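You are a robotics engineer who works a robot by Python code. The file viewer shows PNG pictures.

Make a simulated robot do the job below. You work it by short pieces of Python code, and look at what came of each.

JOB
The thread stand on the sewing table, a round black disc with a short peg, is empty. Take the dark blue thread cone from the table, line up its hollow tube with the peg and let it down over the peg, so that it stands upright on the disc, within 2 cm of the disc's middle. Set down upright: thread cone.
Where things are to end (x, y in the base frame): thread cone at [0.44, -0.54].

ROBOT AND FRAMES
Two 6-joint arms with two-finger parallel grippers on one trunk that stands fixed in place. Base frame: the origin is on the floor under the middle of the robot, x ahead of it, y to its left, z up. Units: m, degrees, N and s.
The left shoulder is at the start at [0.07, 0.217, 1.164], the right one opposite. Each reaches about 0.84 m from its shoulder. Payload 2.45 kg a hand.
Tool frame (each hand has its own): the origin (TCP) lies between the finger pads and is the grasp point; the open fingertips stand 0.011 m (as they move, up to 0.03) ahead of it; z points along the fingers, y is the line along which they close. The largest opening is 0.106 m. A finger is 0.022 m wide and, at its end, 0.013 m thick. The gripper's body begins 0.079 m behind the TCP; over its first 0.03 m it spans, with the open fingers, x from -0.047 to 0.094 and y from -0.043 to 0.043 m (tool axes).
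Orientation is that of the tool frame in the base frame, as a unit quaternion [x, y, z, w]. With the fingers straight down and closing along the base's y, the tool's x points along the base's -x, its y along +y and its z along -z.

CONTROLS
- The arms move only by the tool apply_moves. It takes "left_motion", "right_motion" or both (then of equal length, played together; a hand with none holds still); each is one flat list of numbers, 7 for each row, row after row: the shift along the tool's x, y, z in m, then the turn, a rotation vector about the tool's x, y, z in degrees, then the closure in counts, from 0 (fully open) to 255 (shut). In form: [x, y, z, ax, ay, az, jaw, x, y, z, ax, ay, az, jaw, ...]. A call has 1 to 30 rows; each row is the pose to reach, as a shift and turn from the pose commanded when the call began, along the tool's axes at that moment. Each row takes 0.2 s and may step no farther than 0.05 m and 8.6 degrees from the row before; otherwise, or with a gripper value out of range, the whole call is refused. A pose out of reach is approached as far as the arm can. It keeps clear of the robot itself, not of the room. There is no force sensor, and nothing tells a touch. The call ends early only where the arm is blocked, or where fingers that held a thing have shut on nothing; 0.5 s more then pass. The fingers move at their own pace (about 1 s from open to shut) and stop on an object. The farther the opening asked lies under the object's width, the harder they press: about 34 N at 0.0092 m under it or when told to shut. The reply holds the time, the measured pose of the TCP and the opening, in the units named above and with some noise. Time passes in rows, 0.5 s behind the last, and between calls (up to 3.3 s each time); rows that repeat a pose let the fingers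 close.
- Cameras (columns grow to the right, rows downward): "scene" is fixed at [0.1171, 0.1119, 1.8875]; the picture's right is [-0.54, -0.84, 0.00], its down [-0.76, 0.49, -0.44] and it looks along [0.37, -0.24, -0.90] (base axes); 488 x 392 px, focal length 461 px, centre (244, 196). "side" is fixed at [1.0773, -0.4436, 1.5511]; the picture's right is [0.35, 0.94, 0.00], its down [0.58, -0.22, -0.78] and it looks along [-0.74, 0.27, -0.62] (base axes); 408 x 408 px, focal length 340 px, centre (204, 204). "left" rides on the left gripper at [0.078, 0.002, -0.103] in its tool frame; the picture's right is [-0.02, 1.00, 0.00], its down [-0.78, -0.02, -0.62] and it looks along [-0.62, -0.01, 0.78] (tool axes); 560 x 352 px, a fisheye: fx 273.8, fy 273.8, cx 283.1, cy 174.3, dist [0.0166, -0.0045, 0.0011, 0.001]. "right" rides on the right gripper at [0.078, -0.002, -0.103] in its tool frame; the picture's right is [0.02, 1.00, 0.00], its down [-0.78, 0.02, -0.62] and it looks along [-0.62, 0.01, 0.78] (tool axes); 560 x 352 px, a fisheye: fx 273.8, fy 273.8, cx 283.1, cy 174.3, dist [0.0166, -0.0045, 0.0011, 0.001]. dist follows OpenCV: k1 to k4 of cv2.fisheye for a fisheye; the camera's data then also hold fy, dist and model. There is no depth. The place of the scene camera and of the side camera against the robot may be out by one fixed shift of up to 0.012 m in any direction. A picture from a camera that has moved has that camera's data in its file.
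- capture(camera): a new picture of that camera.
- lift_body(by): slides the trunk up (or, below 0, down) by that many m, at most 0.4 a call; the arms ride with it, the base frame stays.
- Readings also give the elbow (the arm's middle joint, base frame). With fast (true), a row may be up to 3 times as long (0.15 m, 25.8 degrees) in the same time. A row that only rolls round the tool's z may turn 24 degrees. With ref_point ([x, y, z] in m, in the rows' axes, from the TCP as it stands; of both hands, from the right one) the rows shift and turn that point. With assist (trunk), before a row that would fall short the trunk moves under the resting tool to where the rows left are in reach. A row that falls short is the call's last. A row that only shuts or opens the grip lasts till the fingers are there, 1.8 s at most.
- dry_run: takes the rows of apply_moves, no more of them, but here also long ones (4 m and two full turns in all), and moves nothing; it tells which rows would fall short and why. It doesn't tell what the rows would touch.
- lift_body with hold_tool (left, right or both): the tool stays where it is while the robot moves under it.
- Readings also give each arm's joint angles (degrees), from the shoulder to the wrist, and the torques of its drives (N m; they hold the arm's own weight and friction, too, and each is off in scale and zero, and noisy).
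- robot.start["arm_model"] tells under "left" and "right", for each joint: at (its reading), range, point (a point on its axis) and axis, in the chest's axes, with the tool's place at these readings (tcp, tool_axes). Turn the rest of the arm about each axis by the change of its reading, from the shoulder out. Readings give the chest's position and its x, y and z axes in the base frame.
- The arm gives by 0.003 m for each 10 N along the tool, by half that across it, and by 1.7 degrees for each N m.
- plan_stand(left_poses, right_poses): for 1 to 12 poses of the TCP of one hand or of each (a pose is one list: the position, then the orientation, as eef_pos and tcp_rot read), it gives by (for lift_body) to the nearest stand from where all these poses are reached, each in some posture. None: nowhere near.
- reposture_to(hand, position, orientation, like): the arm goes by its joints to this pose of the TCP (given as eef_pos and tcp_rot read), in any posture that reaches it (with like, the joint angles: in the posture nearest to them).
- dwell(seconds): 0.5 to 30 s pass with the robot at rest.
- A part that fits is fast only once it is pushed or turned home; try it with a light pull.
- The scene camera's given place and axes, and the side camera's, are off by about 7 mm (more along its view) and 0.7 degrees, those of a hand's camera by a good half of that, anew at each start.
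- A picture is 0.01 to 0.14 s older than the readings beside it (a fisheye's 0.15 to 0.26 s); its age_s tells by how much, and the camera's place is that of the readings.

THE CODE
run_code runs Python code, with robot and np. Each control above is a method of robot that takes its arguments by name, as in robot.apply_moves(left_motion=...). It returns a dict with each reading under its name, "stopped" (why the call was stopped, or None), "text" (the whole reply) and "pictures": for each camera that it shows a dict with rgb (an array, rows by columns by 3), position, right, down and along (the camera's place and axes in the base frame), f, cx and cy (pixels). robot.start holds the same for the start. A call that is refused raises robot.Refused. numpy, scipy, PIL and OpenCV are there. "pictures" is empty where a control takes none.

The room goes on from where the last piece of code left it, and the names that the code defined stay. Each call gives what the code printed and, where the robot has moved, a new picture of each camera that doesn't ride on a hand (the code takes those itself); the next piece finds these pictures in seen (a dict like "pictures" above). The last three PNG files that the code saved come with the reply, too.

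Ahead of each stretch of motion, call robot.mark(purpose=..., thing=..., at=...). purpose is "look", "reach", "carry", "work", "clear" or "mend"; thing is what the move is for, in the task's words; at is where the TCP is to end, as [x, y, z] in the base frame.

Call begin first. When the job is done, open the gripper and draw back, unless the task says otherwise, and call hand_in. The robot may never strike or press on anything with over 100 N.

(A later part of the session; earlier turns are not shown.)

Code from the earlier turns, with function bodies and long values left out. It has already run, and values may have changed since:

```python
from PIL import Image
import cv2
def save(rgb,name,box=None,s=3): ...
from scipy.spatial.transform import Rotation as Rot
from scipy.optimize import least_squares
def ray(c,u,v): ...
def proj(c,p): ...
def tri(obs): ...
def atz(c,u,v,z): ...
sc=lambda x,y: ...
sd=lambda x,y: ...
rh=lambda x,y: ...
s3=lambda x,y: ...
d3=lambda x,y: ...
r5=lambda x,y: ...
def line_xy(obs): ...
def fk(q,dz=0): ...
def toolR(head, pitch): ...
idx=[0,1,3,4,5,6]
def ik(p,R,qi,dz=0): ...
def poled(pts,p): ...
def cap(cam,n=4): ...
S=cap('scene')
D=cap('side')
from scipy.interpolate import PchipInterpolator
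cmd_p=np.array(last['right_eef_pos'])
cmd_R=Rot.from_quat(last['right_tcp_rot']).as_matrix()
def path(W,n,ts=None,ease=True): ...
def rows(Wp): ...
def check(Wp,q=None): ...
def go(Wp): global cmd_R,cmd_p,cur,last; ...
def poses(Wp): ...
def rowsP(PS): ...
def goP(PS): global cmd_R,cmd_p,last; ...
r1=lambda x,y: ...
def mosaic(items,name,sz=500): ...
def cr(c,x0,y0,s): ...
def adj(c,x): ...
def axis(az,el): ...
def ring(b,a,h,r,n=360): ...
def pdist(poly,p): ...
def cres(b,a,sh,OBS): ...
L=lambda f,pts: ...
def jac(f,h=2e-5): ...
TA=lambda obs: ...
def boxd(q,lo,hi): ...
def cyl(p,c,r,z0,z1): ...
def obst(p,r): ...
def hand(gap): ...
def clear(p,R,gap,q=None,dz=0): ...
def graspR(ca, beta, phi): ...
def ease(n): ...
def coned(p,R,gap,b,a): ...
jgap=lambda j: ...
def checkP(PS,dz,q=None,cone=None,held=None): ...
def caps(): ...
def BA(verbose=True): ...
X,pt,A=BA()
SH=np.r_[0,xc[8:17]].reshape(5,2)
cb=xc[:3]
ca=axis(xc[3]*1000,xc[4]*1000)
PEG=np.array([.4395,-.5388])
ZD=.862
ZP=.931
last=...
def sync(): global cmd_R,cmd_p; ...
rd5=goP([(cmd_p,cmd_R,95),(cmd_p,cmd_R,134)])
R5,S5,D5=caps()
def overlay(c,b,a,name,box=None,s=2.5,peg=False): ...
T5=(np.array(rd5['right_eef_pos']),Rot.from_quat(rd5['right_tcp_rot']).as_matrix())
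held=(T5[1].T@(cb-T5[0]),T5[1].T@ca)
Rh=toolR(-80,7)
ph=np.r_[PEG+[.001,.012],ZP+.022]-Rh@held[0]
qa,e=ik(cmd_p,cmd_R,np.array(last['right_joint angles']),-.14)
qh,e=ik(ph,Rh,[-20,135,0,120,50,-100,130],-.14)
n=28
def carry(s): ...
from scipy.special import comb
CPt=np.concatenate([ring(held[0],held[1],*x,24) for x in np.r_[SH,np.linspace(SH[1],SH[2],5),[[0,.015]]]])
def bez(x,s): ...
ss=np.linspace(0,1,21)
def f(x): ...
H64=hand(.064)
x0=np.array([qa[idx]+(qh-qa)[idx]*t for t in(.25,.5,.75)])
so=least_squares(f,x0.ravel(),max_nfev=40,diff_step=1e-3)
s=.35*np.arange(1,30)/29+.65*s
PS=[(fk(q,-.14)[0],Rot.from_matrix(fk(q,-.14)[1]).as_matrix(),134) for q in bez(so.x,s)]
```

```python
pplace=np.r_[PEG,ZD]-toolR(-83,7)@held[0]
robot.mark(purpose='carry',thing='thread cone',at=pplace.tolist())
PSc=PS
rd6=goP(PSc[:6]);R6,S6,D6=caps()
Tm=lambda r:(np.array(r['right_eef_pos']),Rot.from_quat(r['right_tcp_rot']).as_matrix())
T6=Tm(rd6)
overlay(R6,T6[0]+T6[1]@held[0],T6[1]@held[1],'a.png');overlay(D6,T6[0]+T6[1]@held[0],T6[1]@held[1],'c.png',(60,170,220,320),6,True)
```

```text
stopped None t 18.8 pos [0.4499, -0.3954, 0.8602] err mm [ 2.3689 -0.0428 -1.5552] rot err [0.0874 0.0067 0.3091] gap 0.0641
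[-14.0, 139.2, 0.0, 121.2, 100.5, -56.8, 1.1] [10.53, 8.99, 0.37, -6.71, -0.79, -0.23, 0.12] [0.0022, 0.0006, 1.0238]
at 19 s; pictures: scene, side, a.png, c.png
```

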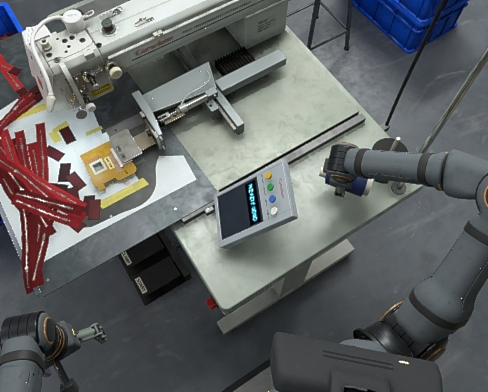

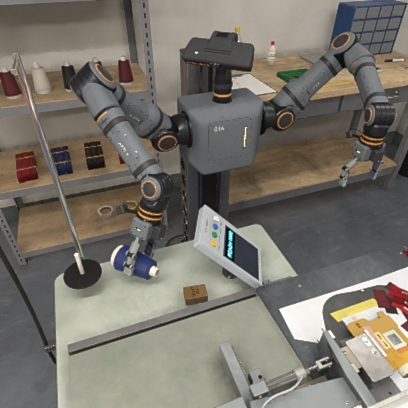

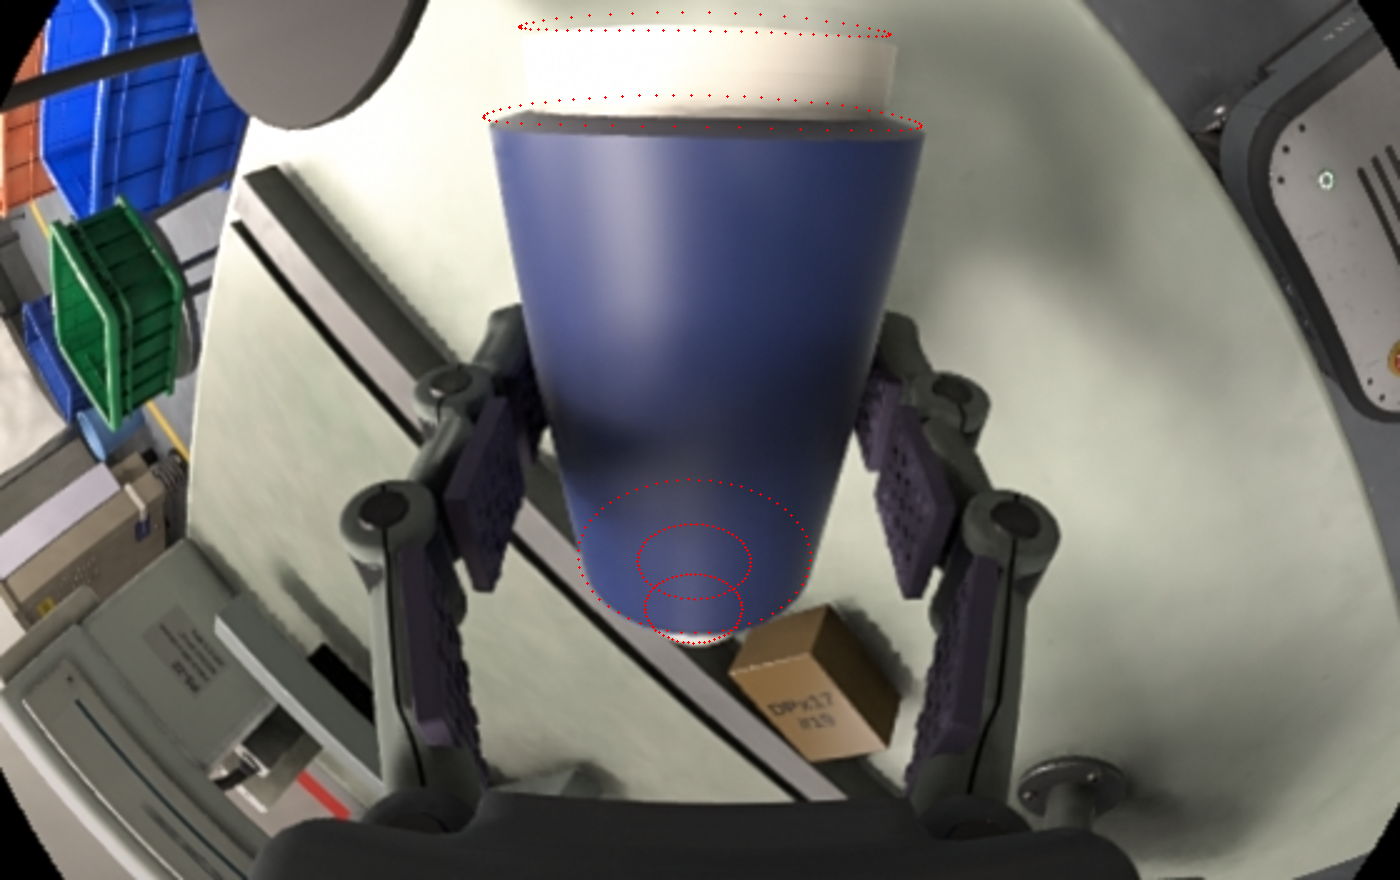

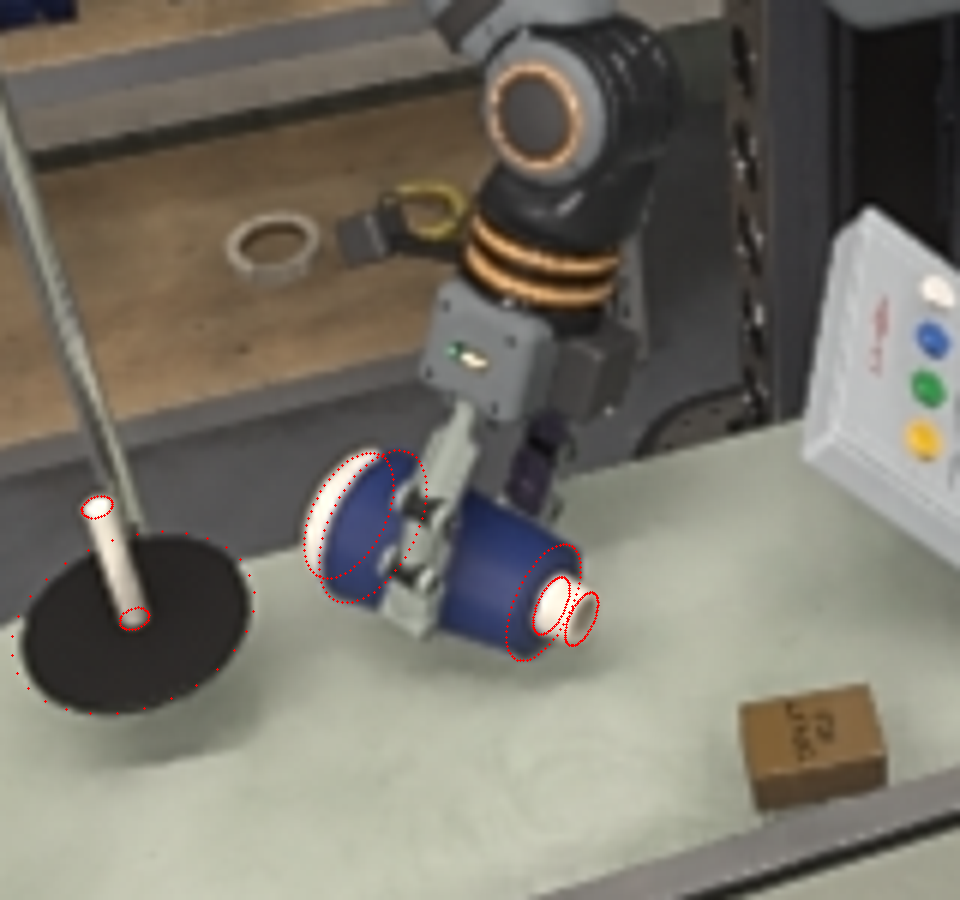

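```python
rd7=goP(PSc[6:]);R7,S7,D7=caps();T7=Tm(rd7)
b7=T7[0]+T7[1]@held[0];a7=T7[1]@held[1];print(b7,a7)
overlay(R7,b7,a7,'a.png');overlay(S7,b7,a7,'b.png',(350,90,450,200),10,True);overlay(D7,b7,a7,'c.png',(40,185,140,295),10,True)
```

```text
stopped None t 24.0 pos [0.4404, -0.5197, 1.0194] err mm [ 1.2885 -0.7745 -2.1143] rot err [-0.2665 -0.0063  0.0588] gap 0.0641
[-15.0, 140.1, 0.0, 124.3, 53.5, -99.3, 131.7] [10.52, 9.92, 0.56, -6.67, -1.38, -1.59, 0.13] [0.0023, 0.0007, 1.0238]
[ 0.4418 -0.5279  0.9509] [-0.0036  0.0017  1.    ]
at 24 s; pictures: scene, side, a.png, b.png, c.png
```

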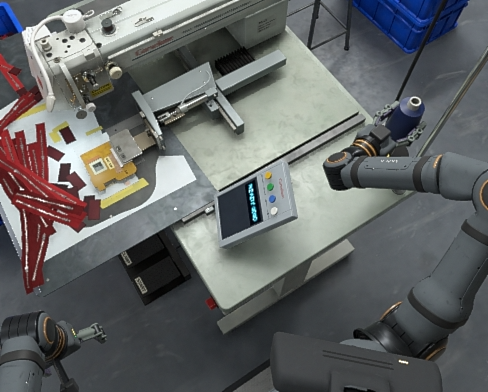

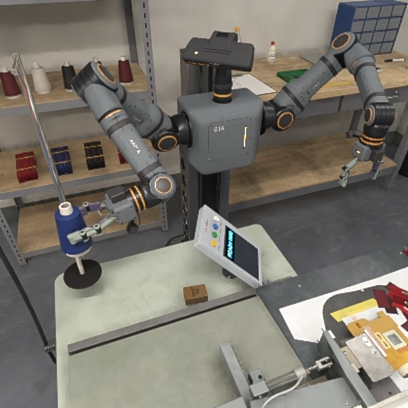

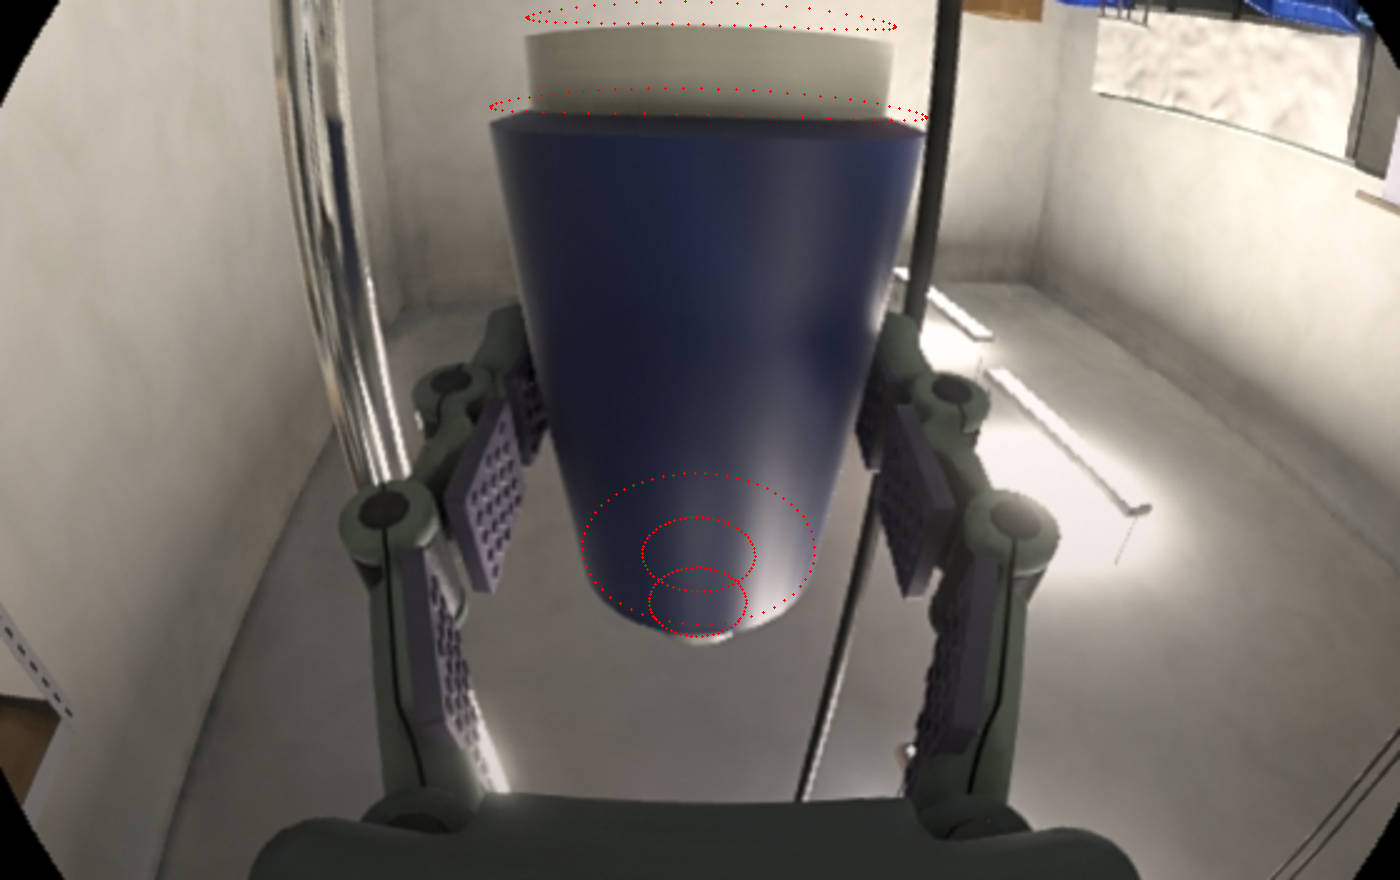

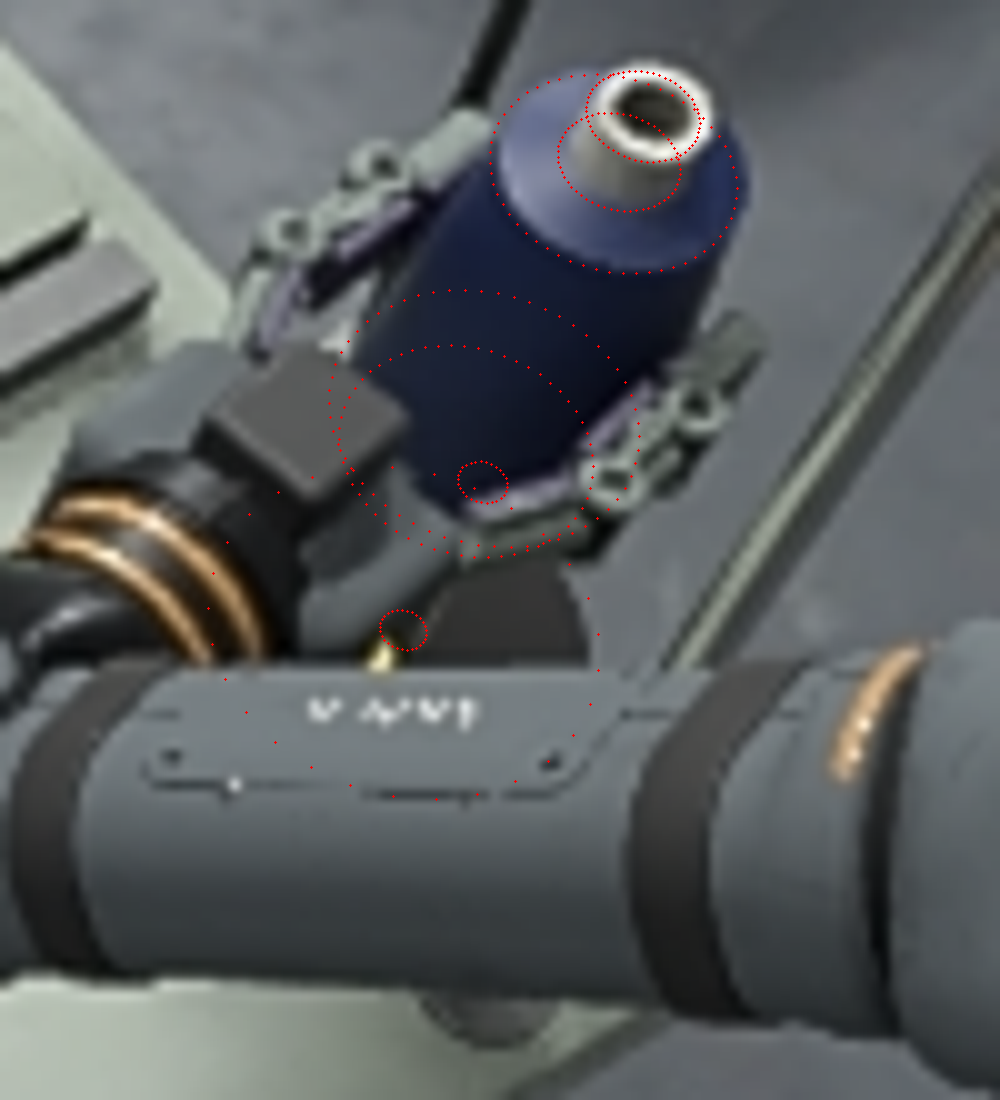

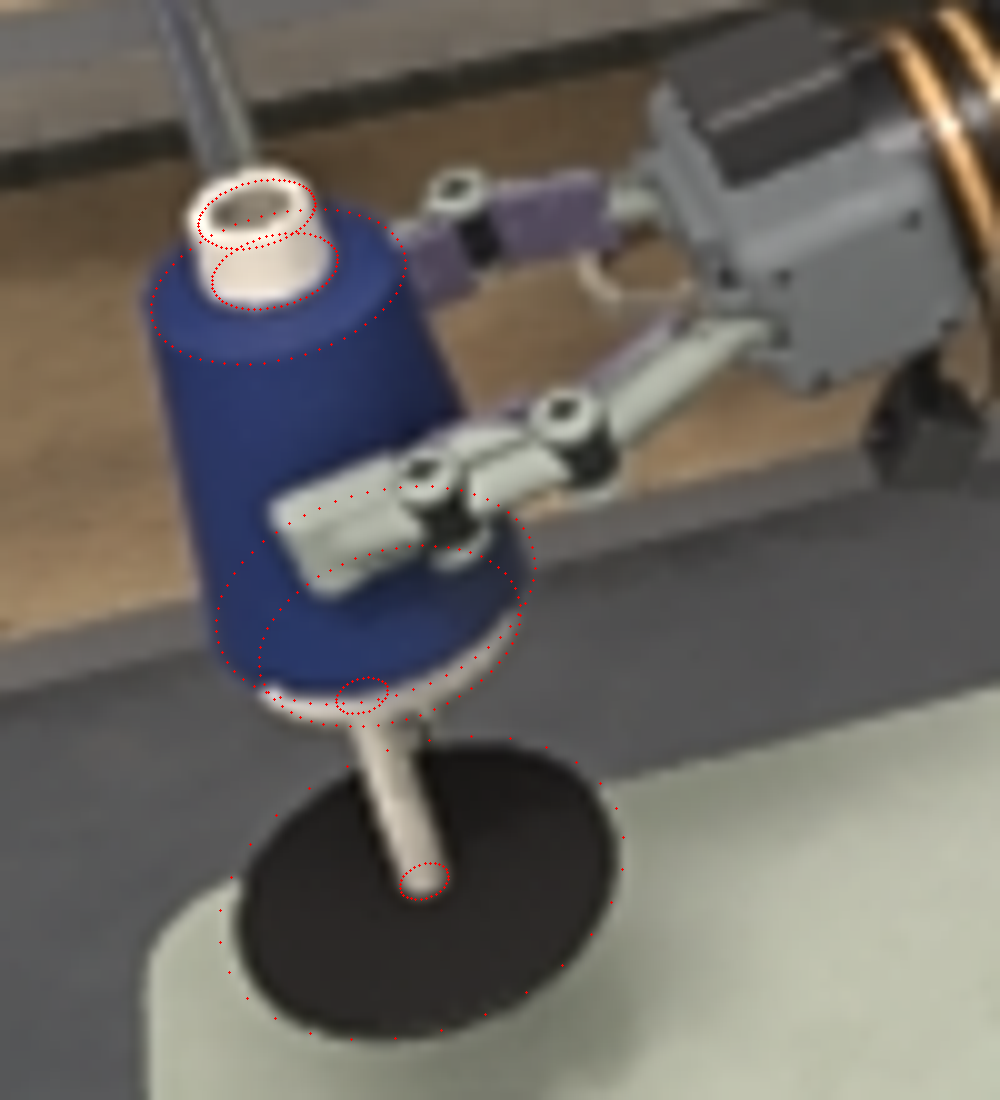

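```python
mF=mosaic([(S7,405,91,20),(D7,55,196,20),(S,388,128,20),(D,66,244,20),(D7,55,220,45),(D,60,252,45)],'a.png')
s7=cr(S7,350,90,10);d7=cr(D7,40,185,10)
print('top',TA([s7(652,110),d7(251,208)]),'pred',b7+a7*SH[4,0])
print('peg',TA([sc(828,269),sd(217,325)]),TA([sc(773,376),sd(256,441)]),TA([sc(772,378),sd(256,444)]))
print('knuckles',[ (TA(o)[0],T7[1].T@(TA(o)[0]-T7[0])) for o in ([s7(293,233),d7(562,410)],[s7(378,163),d7(422,468)],[s7(612,482),d7(455,189)])])
r7=cr(R7,0,0,2.5)
print('pole',line_xy([(A(c),u,v) for c,u,v in [s7(692,660),s7(985,215),d7(183,0),d7(228,160)]]),line_xy([(A(c),u,v) for c,u,v in [r7(312,100),r7(346,320),d7(183,0),d7(228,160)]]))
```

```text
top (array([ 0.4408, -0.5287,  1.0821]), [np.float64(0.0003), np.float64(0.0003)]) pred [ 0.4413 -0.5277  1.0803]
peg (array([ 0.4388, -0.5385,  0.9315]), [np.float64(0.0003), np.float64(0.0003)]) (array([ 0.4385, -0.5388,  0.8597]), [np.float64(0.0002), np.float64(0.0002)]) (array([ 0.4386, -0.5392,  0.8579]), [np.float64(0.0002), np.float64(0.0002)])
knuckles [(array([ 0.4767, -0.4748,  1.0368]), array([-0.0128,  0.0436, -0.0396])), (array([ 0.4826, -0.5056,  1.034 ]), array([-0.0138,  0.0439, -0.0082])), (array([ 0.3879, -0.4902,  1.0373]), array([-0.0133, -0.0465, -0.04  ]))]
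pole [ 0.3699 -0.5387] [ 0.3696 -0.5388]
at 24 s; pictures: a.png
```

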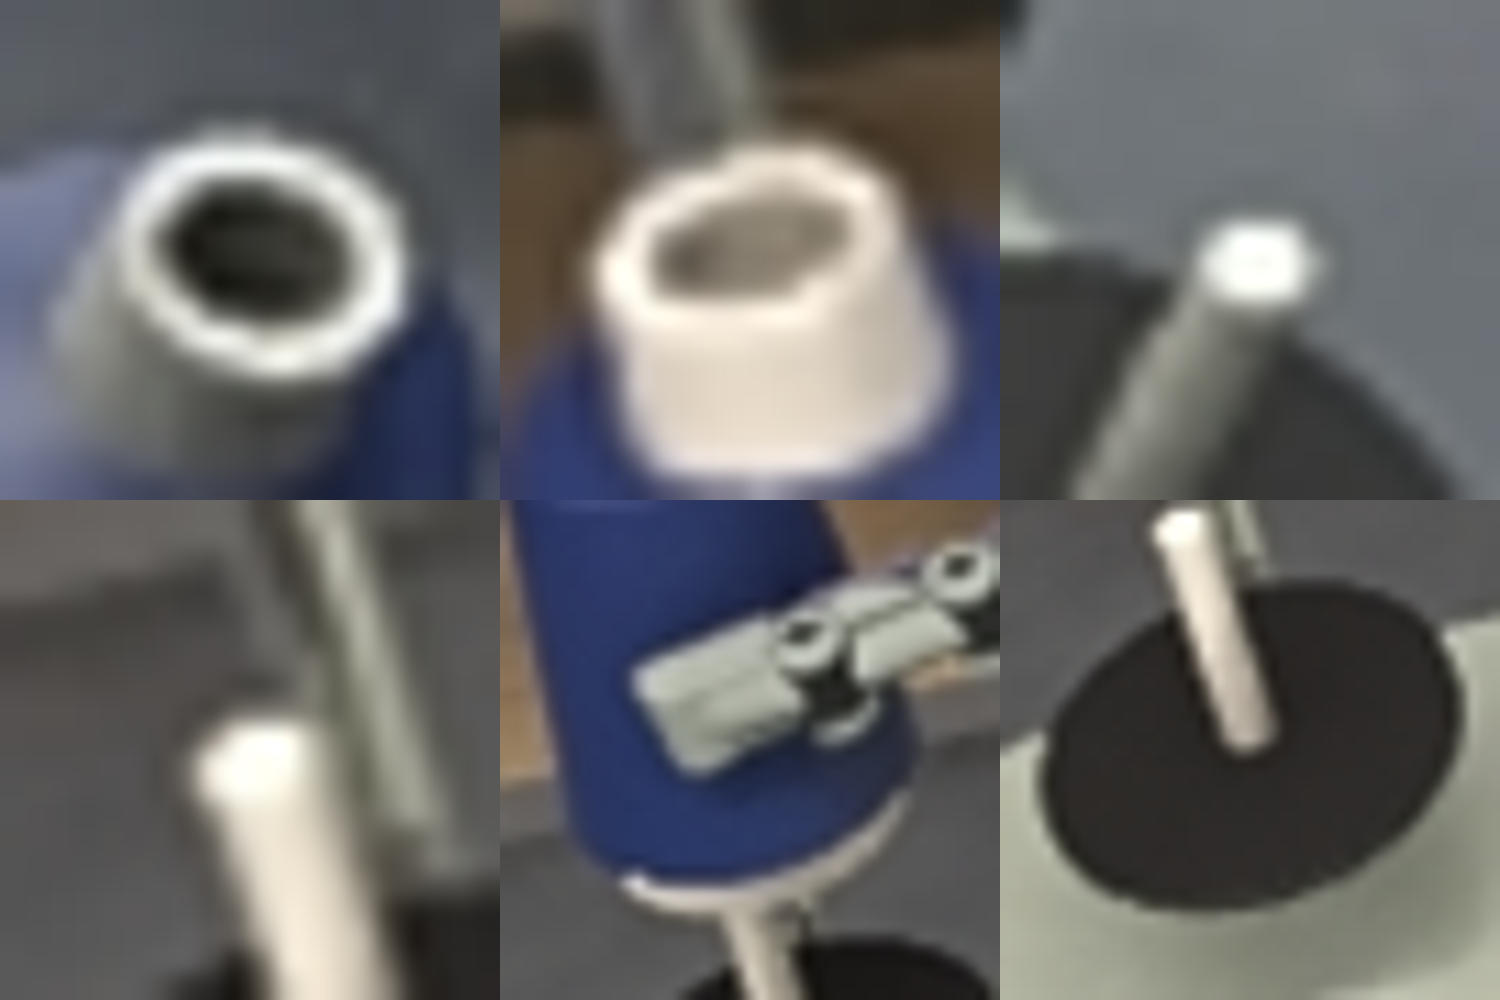

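```python
PEG=np.array([.4388,-.5386]);pole=np.array([.3698,-.5387]);ZD=.8605;ZP=.9312
bnow=np.array([.4411,-.5287,.9528])
offs=(cmd_p+cmd_R@held[0])-bnow;print(offs)
def at_base(b,h,j=134):
    R=toolR(h,7);return (np.array(b)+offs-R@held[0],R,j)
PS=[at_base([.4405,-.532,.9515],-81),at_base([.4396,-.536,.948],-82),at_base([.4392,-.5382,.943],-82.8),at_base([.4391,-.5386,.937],-83),at_base([.4391,-.5386,.931],-83),at_base([.4391,-.5386,.926],-83),at_base([.4391,-.5386,.923],-83)]
q=checkP(PS+[at_base([.4391,-.5386,.86],-83)],-.14,held=held)
d=robot.dry_run(right_motion=rowsP(PS+[at_base([.4391,-.5386,.858],-83)]))['text'];print(d)
if 'every row' in d:
    rd8=goP(PS);R8,S8,D8=caps();T8=Tm(rd8)
    b8=np.array([.4391,-.5386,.923]);up=np.array([0,0,1.])
    overlay(R8,b8,up,'a.png');overlay(S8,b8,up,'b.png',(350,90,450,200),10,True);overlay(D8,b8,up,'c.png',(40,185,140,295),10,True)
```

```text
[-0.0006  0.0019  0.0002]
[ 0.4386 -0.5222  1.0202] st 4 1.0 q [-16 141 123  55 -99 132] e 0.0 [71, 14, 80, 100, 149, 122] held [231, 27, 25, 91, 174, 118]
[ 0.4379 -0.5262  1.0167] st 5 1.0 q [-17 140 122  55 -99 132] e 0.0 [71, 12, 77, 95, 145, 118] held [235, 25, 25, 87, 171, 116]
[ 0.4376 -0.5284  1.0117] st 5 0.8 q [-18 140 121  55 -99 133] e 0.0 [68, 11, 73, 90, 140, 116] held [237, 25, 24, 82, 166, 115]
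[ 0.4375 -0.5288  1.0057] st 6 0.2 q [-19 141 121  55 -99 134] e 0.0 [64, 11, 68, 86, 134, 116] held [237, 25, 23, 76, 160, 114]
[ 0.4375 -0.5288  0.9997] st 6 0.0 q [-20 140 121  55 -99 135] e 0.0 [60, 11, 62, 82, 128, 116] held [237, 25, 22, 70, 154, 114]
[ 0.4375 -0.5288  0.9947] st 5 0.0 q [-21 140 121  55 -99 136] e 0.0 [57, 11, 58, 79, 123, 116] held [237, 25, 22, 65, 149, 114]
[ 0.4375 -0.5288  0.9917] st 3 0.0 q [-22 140 121  55 -99 136] e 0.0 [55, 11, 55, 77, 120, 116] held [237, 25, 22, 62, 146, 114]
[ 0.4375 -0.5288  0.9287] st 63 0.0 q [-33 143 120  54 -98 147] e 0.0 [25, 11, 26, 54, 57, 116] held [243, 25, 22, 0, 83, 114]
every row is in reach
stopped None t 25.8 pos [0.4387, -0.5277, 0.9905] err mm [ 1.1745  1.0636 -1.2143] rot err [-0.112   0.1106  0.4753] gap 0.0641
[-21.0, 139.8, 0.0, 122.1, 53.8, -100.0, 136.0] [11.08, 10.07, 0.19, -6.31, -1.28, -1.59, 0.11] [0.0023, 0.0006, 1.0238]
at 26 s; pictures: scene, side, a.png, b.png, c.png
```

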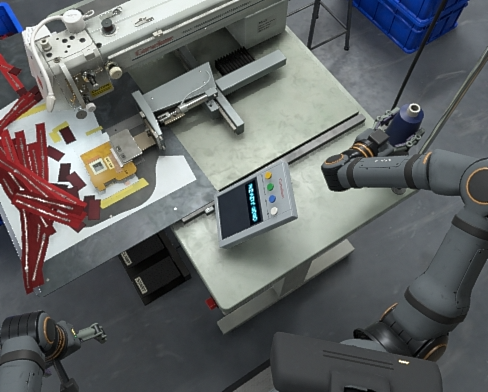

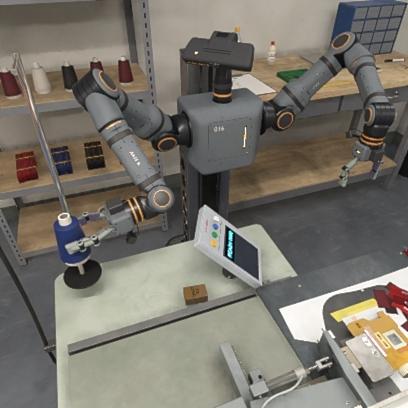

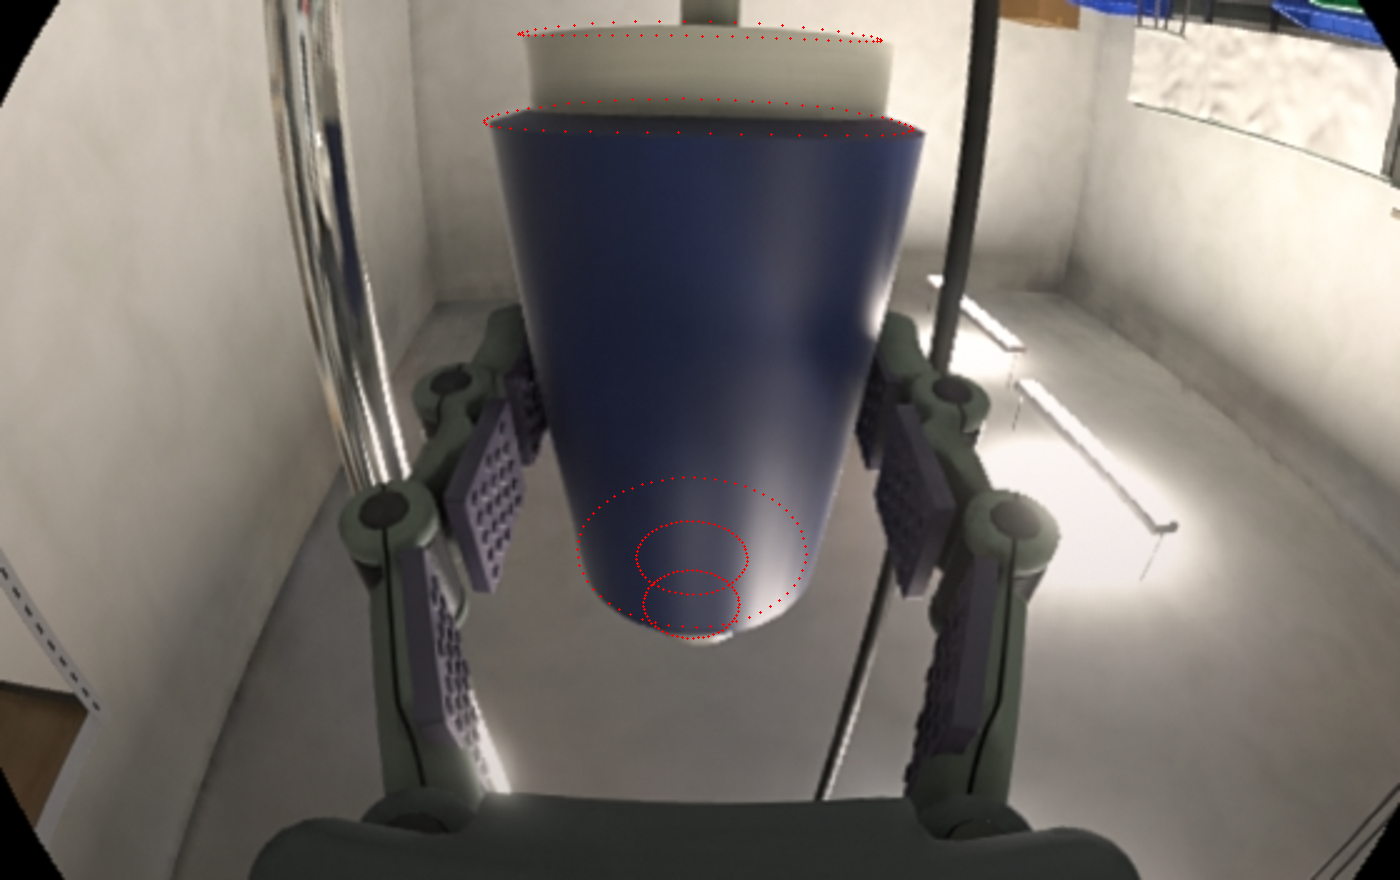

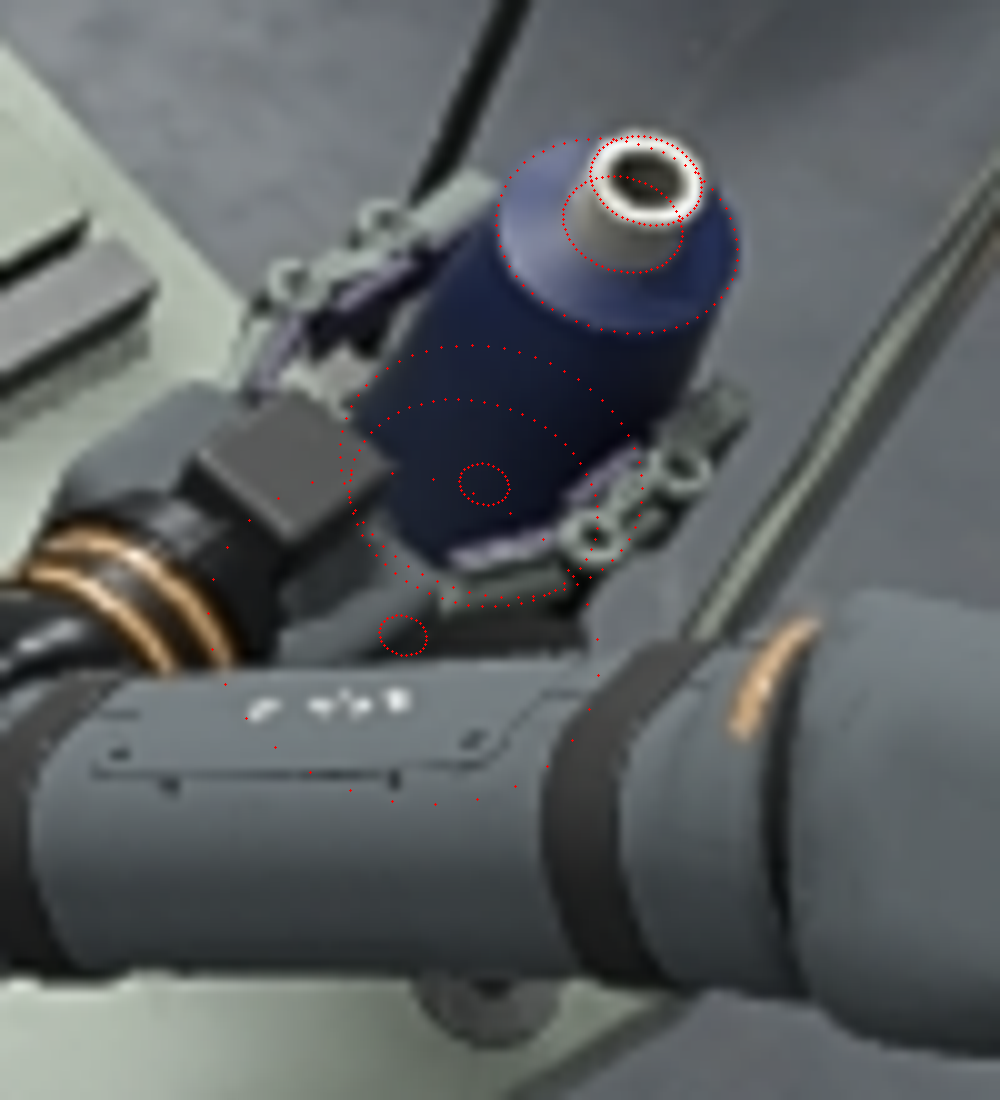

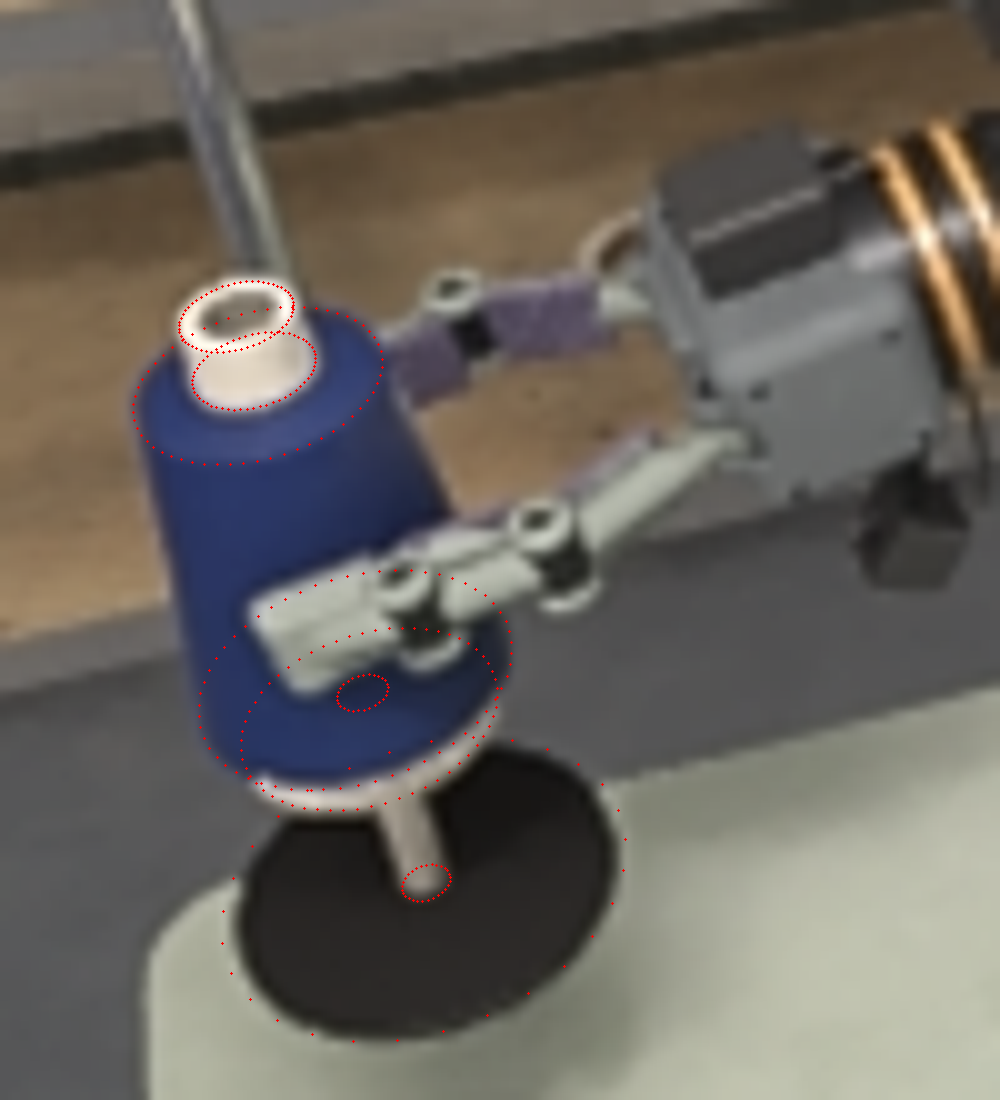

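```python
PS=[at_base([.4391,-.5388,.923-(.923-.8598)*t],-83) for t in ease(8)]
rd9=goP(PS);R9,S9,D9=caps();T9=Tm(rd9)
b9=np.array([.4388,-.5386,.8605])
overlay(R9,b9,up,'a.png');overlay(S9,b9,up,'b.png',(350,90,450,200),10,True);save(D9['rgb'],'c.png',(40,205,140,300),10)
```

```text
stopped None t 27.8 pos [0.4378, -0.5288, 0.9289] err mm [0.2745 0.1636 0.3857] rot err [0.0092 0.0034 0.4679] gap 0.0641
[-32.6, 141.7, 0.0, 120.7, 53.3, -98.6, 146.7] [11.44, 6.93, 0.21, -4.27, -0.5, -1.46, 0.08] [0.0022, 0.001, 1.0239]
at 28 s; pictures: scene, side, a.png, b.png, c.png
```

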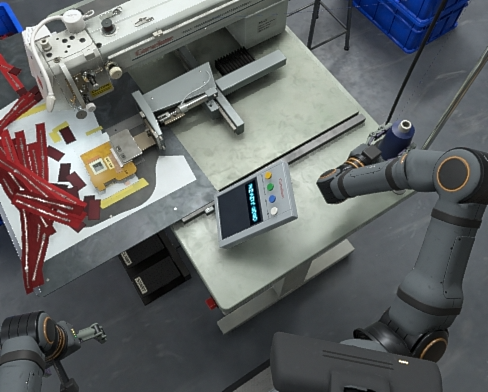

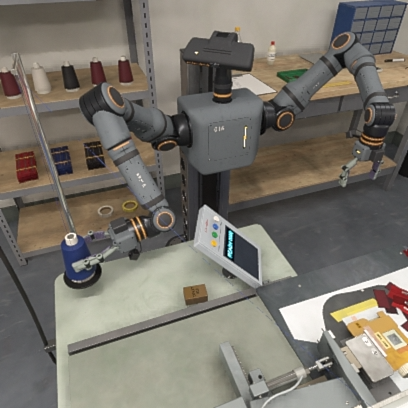

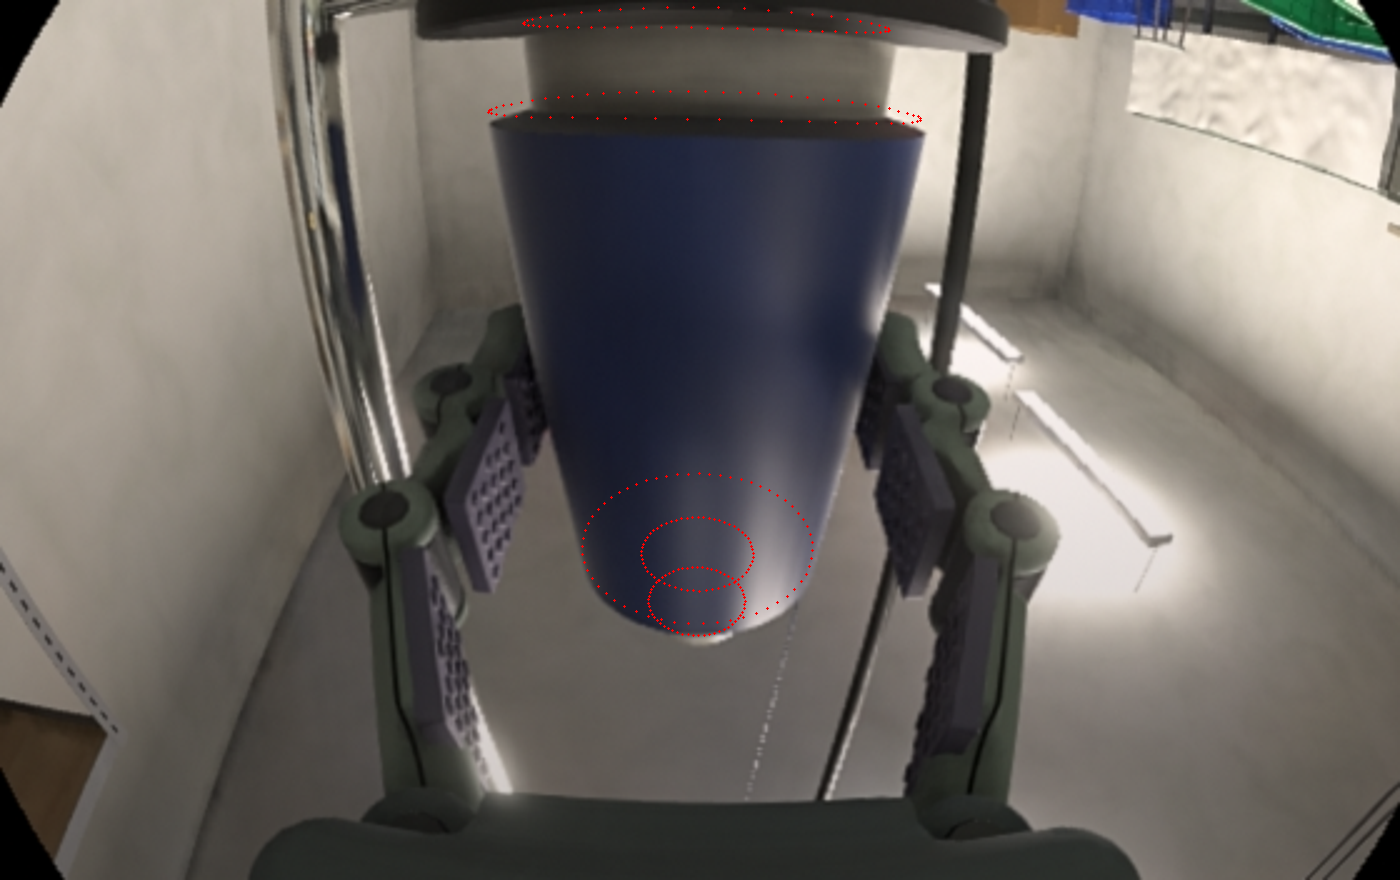

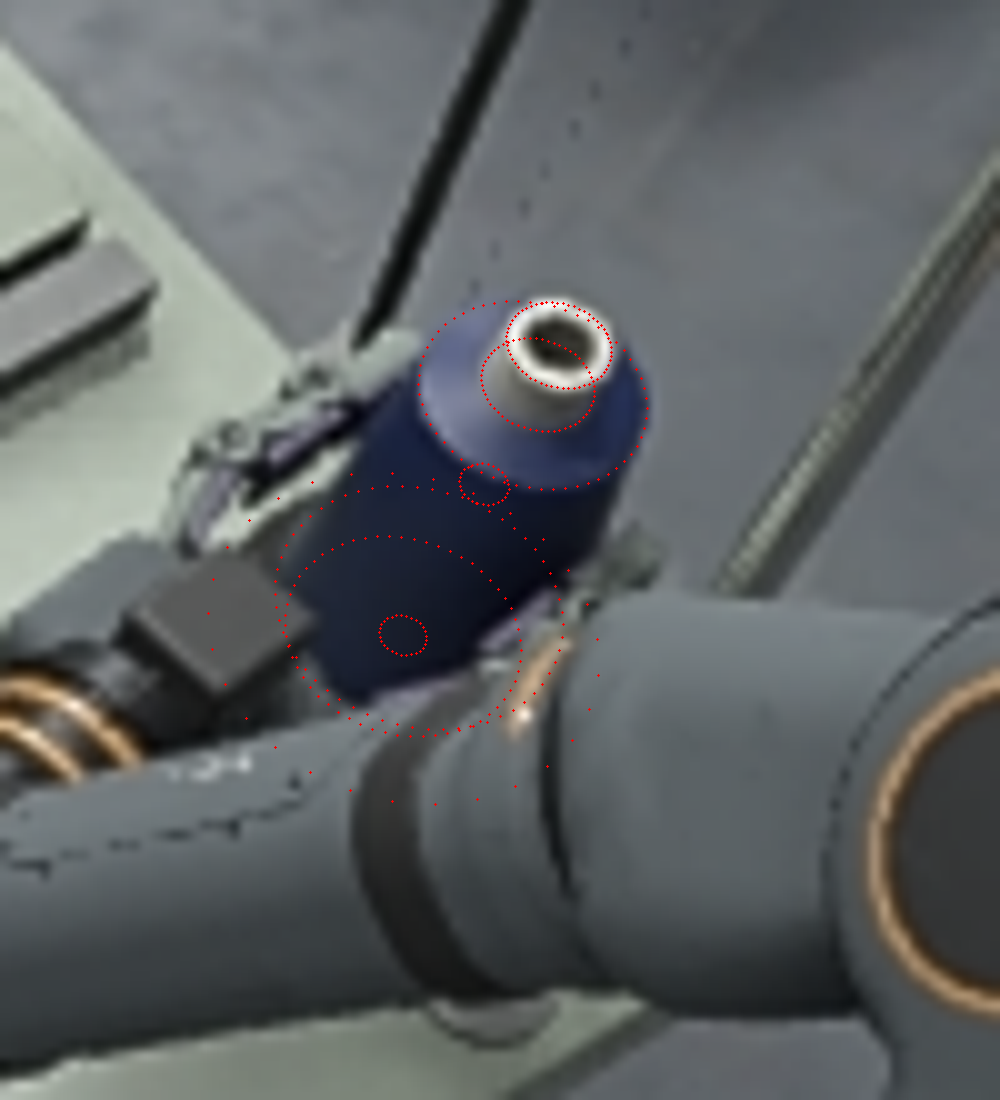

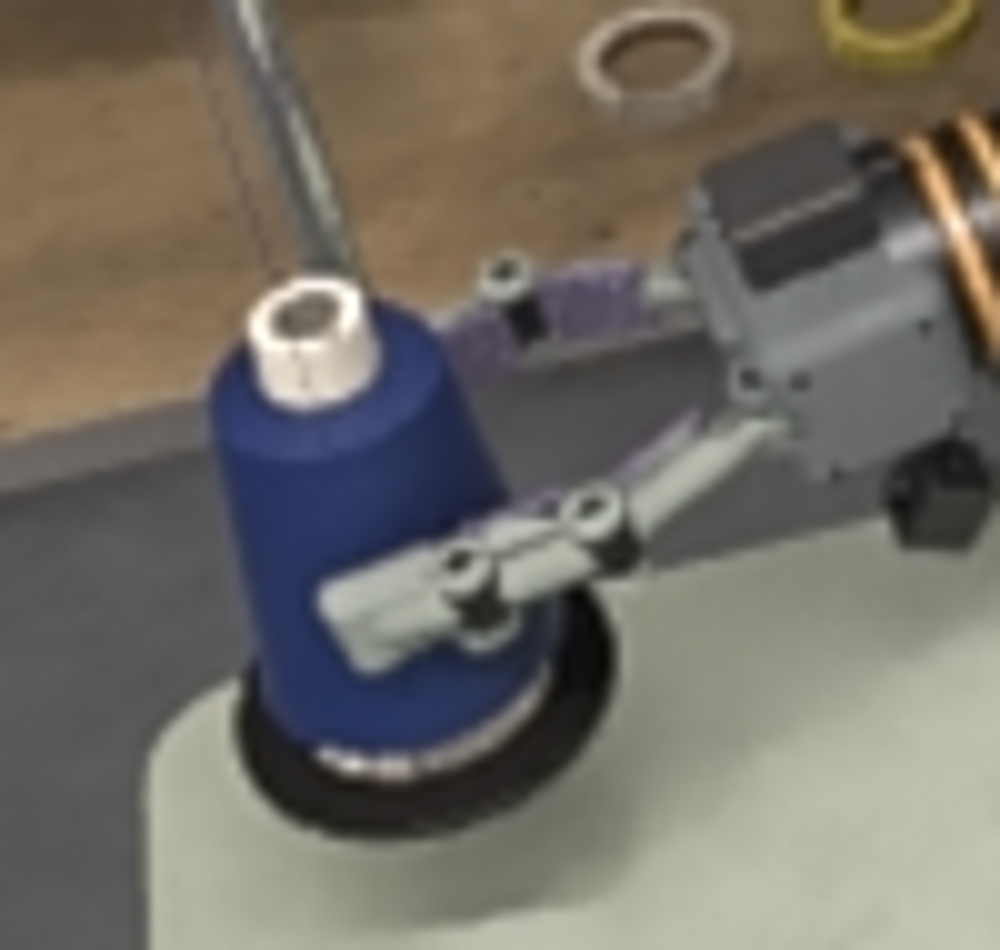

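```python
p0=cmd_p.copy();print(p0)
W=path([[*p0,-83,7,84],[*(p0+[-.001,.012,.028]),-82,15,84],[*(p0+[-.004,.04,.06]),-72,27,84],[*(p0+[-.012,.1,.095]),-53,40,84]],12)
W[:,5]=np.interp(np.arange(12),[0,8,11],[84,84,0])
PS=[(cmd_p,cmd_R,84)]+poses(W)
q=checkP(PS,-.14,cone=(b9,up))
print(robot.dry_run(right_motion=rowsP(PS))['text'])
```

```text
[ 0.4375 -0.529   0.9285]
[ 0.4375 -0.529   0.9285] st 0 0.0 q [-33 143 120  54 -98 147] e 0.0 [25, 8, 30, 54, 57, 115] cone 4.4
[ 0.4373 -0.5265  0.9357] st 8 1.9 q [-31 142 121  56 -97 145] e 0.0 [28, 9, 30, 60, 68, 118] cone 5.0
[ 0.437  -0.5226  0.9455] st 11 2.8 q [-27 142 122  57 -95 142] e 0.0 [36, 11, 30, 69, 84, 121] cone 5.6
[ 0.4365 -0.517   0.9565] st 12 3.4 q [-22 141 123  60 -93 138] e 0.0 [49, 13, 33, 79, 103, 127] cone 6.8
[ 0.4358 -0.5096  0.9674] st 13 4.3 q [-17 140 124  62 -91 134] e 0.0 [65, 14, 39, 89, 122, 135] cone 8.6
[ 0.4348 -0.5004  0.9779] st 14 5.5 q [-10 136 126  62 -90 128] e 0.0 [85, 16, 46, 99, 143, 146] cone 10.8
[ 0.4336 -0.49    0.9877] st 14 5.6 q [ -4 132 128  63 -89 121] e 0.0 [104, 21, 55, 108, 161, 159] cone 15.9
[ 0.4323 -0.4786  0.9966] st 15 5.1 q [  2 130 130  65 -87 115] e 0.0 [107, 27, 64, 116, 179, 173] cone 23.8
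[ 0.4308 -0.4668  1.0047] st 14 4.9 q [  6 128 131  68 -86 110] e 0.0 [109, 35, 74, 124, 194, 187] cone 33.5
[ 0.4292 -0.4551  1.0116] st 14 4.5 q [ 10 127 132  71 -85 105] e 0.0 [113, 43, 84, 131, 207, 202] cone 43.4
[ 0.4277 -0.4443  1.017 ] st 12 3.9 q [ 13 126 132  74 -84 101] e 0.0 [116, 48, 96, 139, 218, 214] cone 55.2
[ 0.4264 -0.4353  1.021 ] st 10 3.1 q [ 15 126 133  76 -82  98] e 0.0 [119, 52, 107, 147, 225, 223] cone 65.9
[ 0.4255 -0.429   1.0235] st 7 2.1 q [ 17 126 133  78 -81  96] e 0.0 [121, 55, 116, 154, 230, 230] cone 74.8
every row is in reach
at 28 s; pictures: scene, side
```

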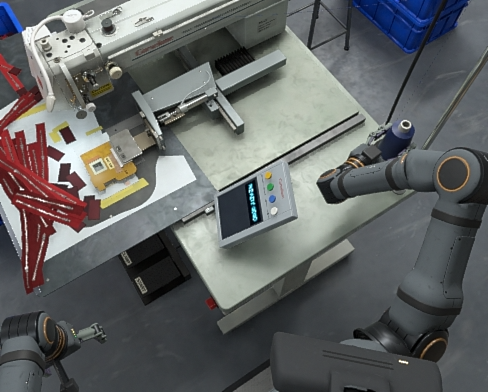

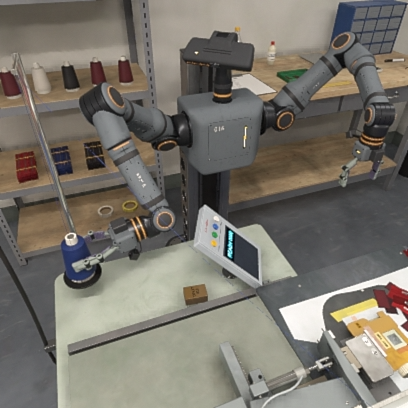

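```python
robot.mark(purpose='clear',thing='thread cone',at=PS[-1][0].tolist())
r=goP(PS[:1])
if .069<r['right_finger_gap']<.076:
    rd10=goP(PS[1:])
R10,S10,D10=caps()
overlay(R10,b9,up,'a.png');overlay(S10,b9,up,'b.png',(350,90,450,200),10,True);overlay(D10,b9,up,'c.png',(40,205,140,300),10,True)
```

```text
stopped None t 28.6 pos [0.4382, -0.5284, 0.9277] err mm [ 0.6745  0.5636 -0.8143] rot err [-0.0551  0.0602  0.4109] gap 0.0711
[-32.7, 141.7, 0.0, 120.7, 53.3, -98.7, 146.7] [11.68, 8.51, 0.37, -5.06, -0.87, -1.59, 0.05] [0.0021, 0.0008, 1.0238]
stopped None t 31.8 pos [0.427, -0.4281, 1.0229] err mm [ 1.4745  0.8636 -0.6143] rot err [-0.0889  0.0569  0.4456] gap 0.106
[17.4, 125.4, 0.0, 133.5, 77.2, -82.0, 95.6] [6.21, 9.26, 0.26, -7.02, -1.24, -0.16, 0.06] [0.0016, 0.0008, 1.0238]
at 32 s; pictures: scene, side, a.png, b.png, c.png
```

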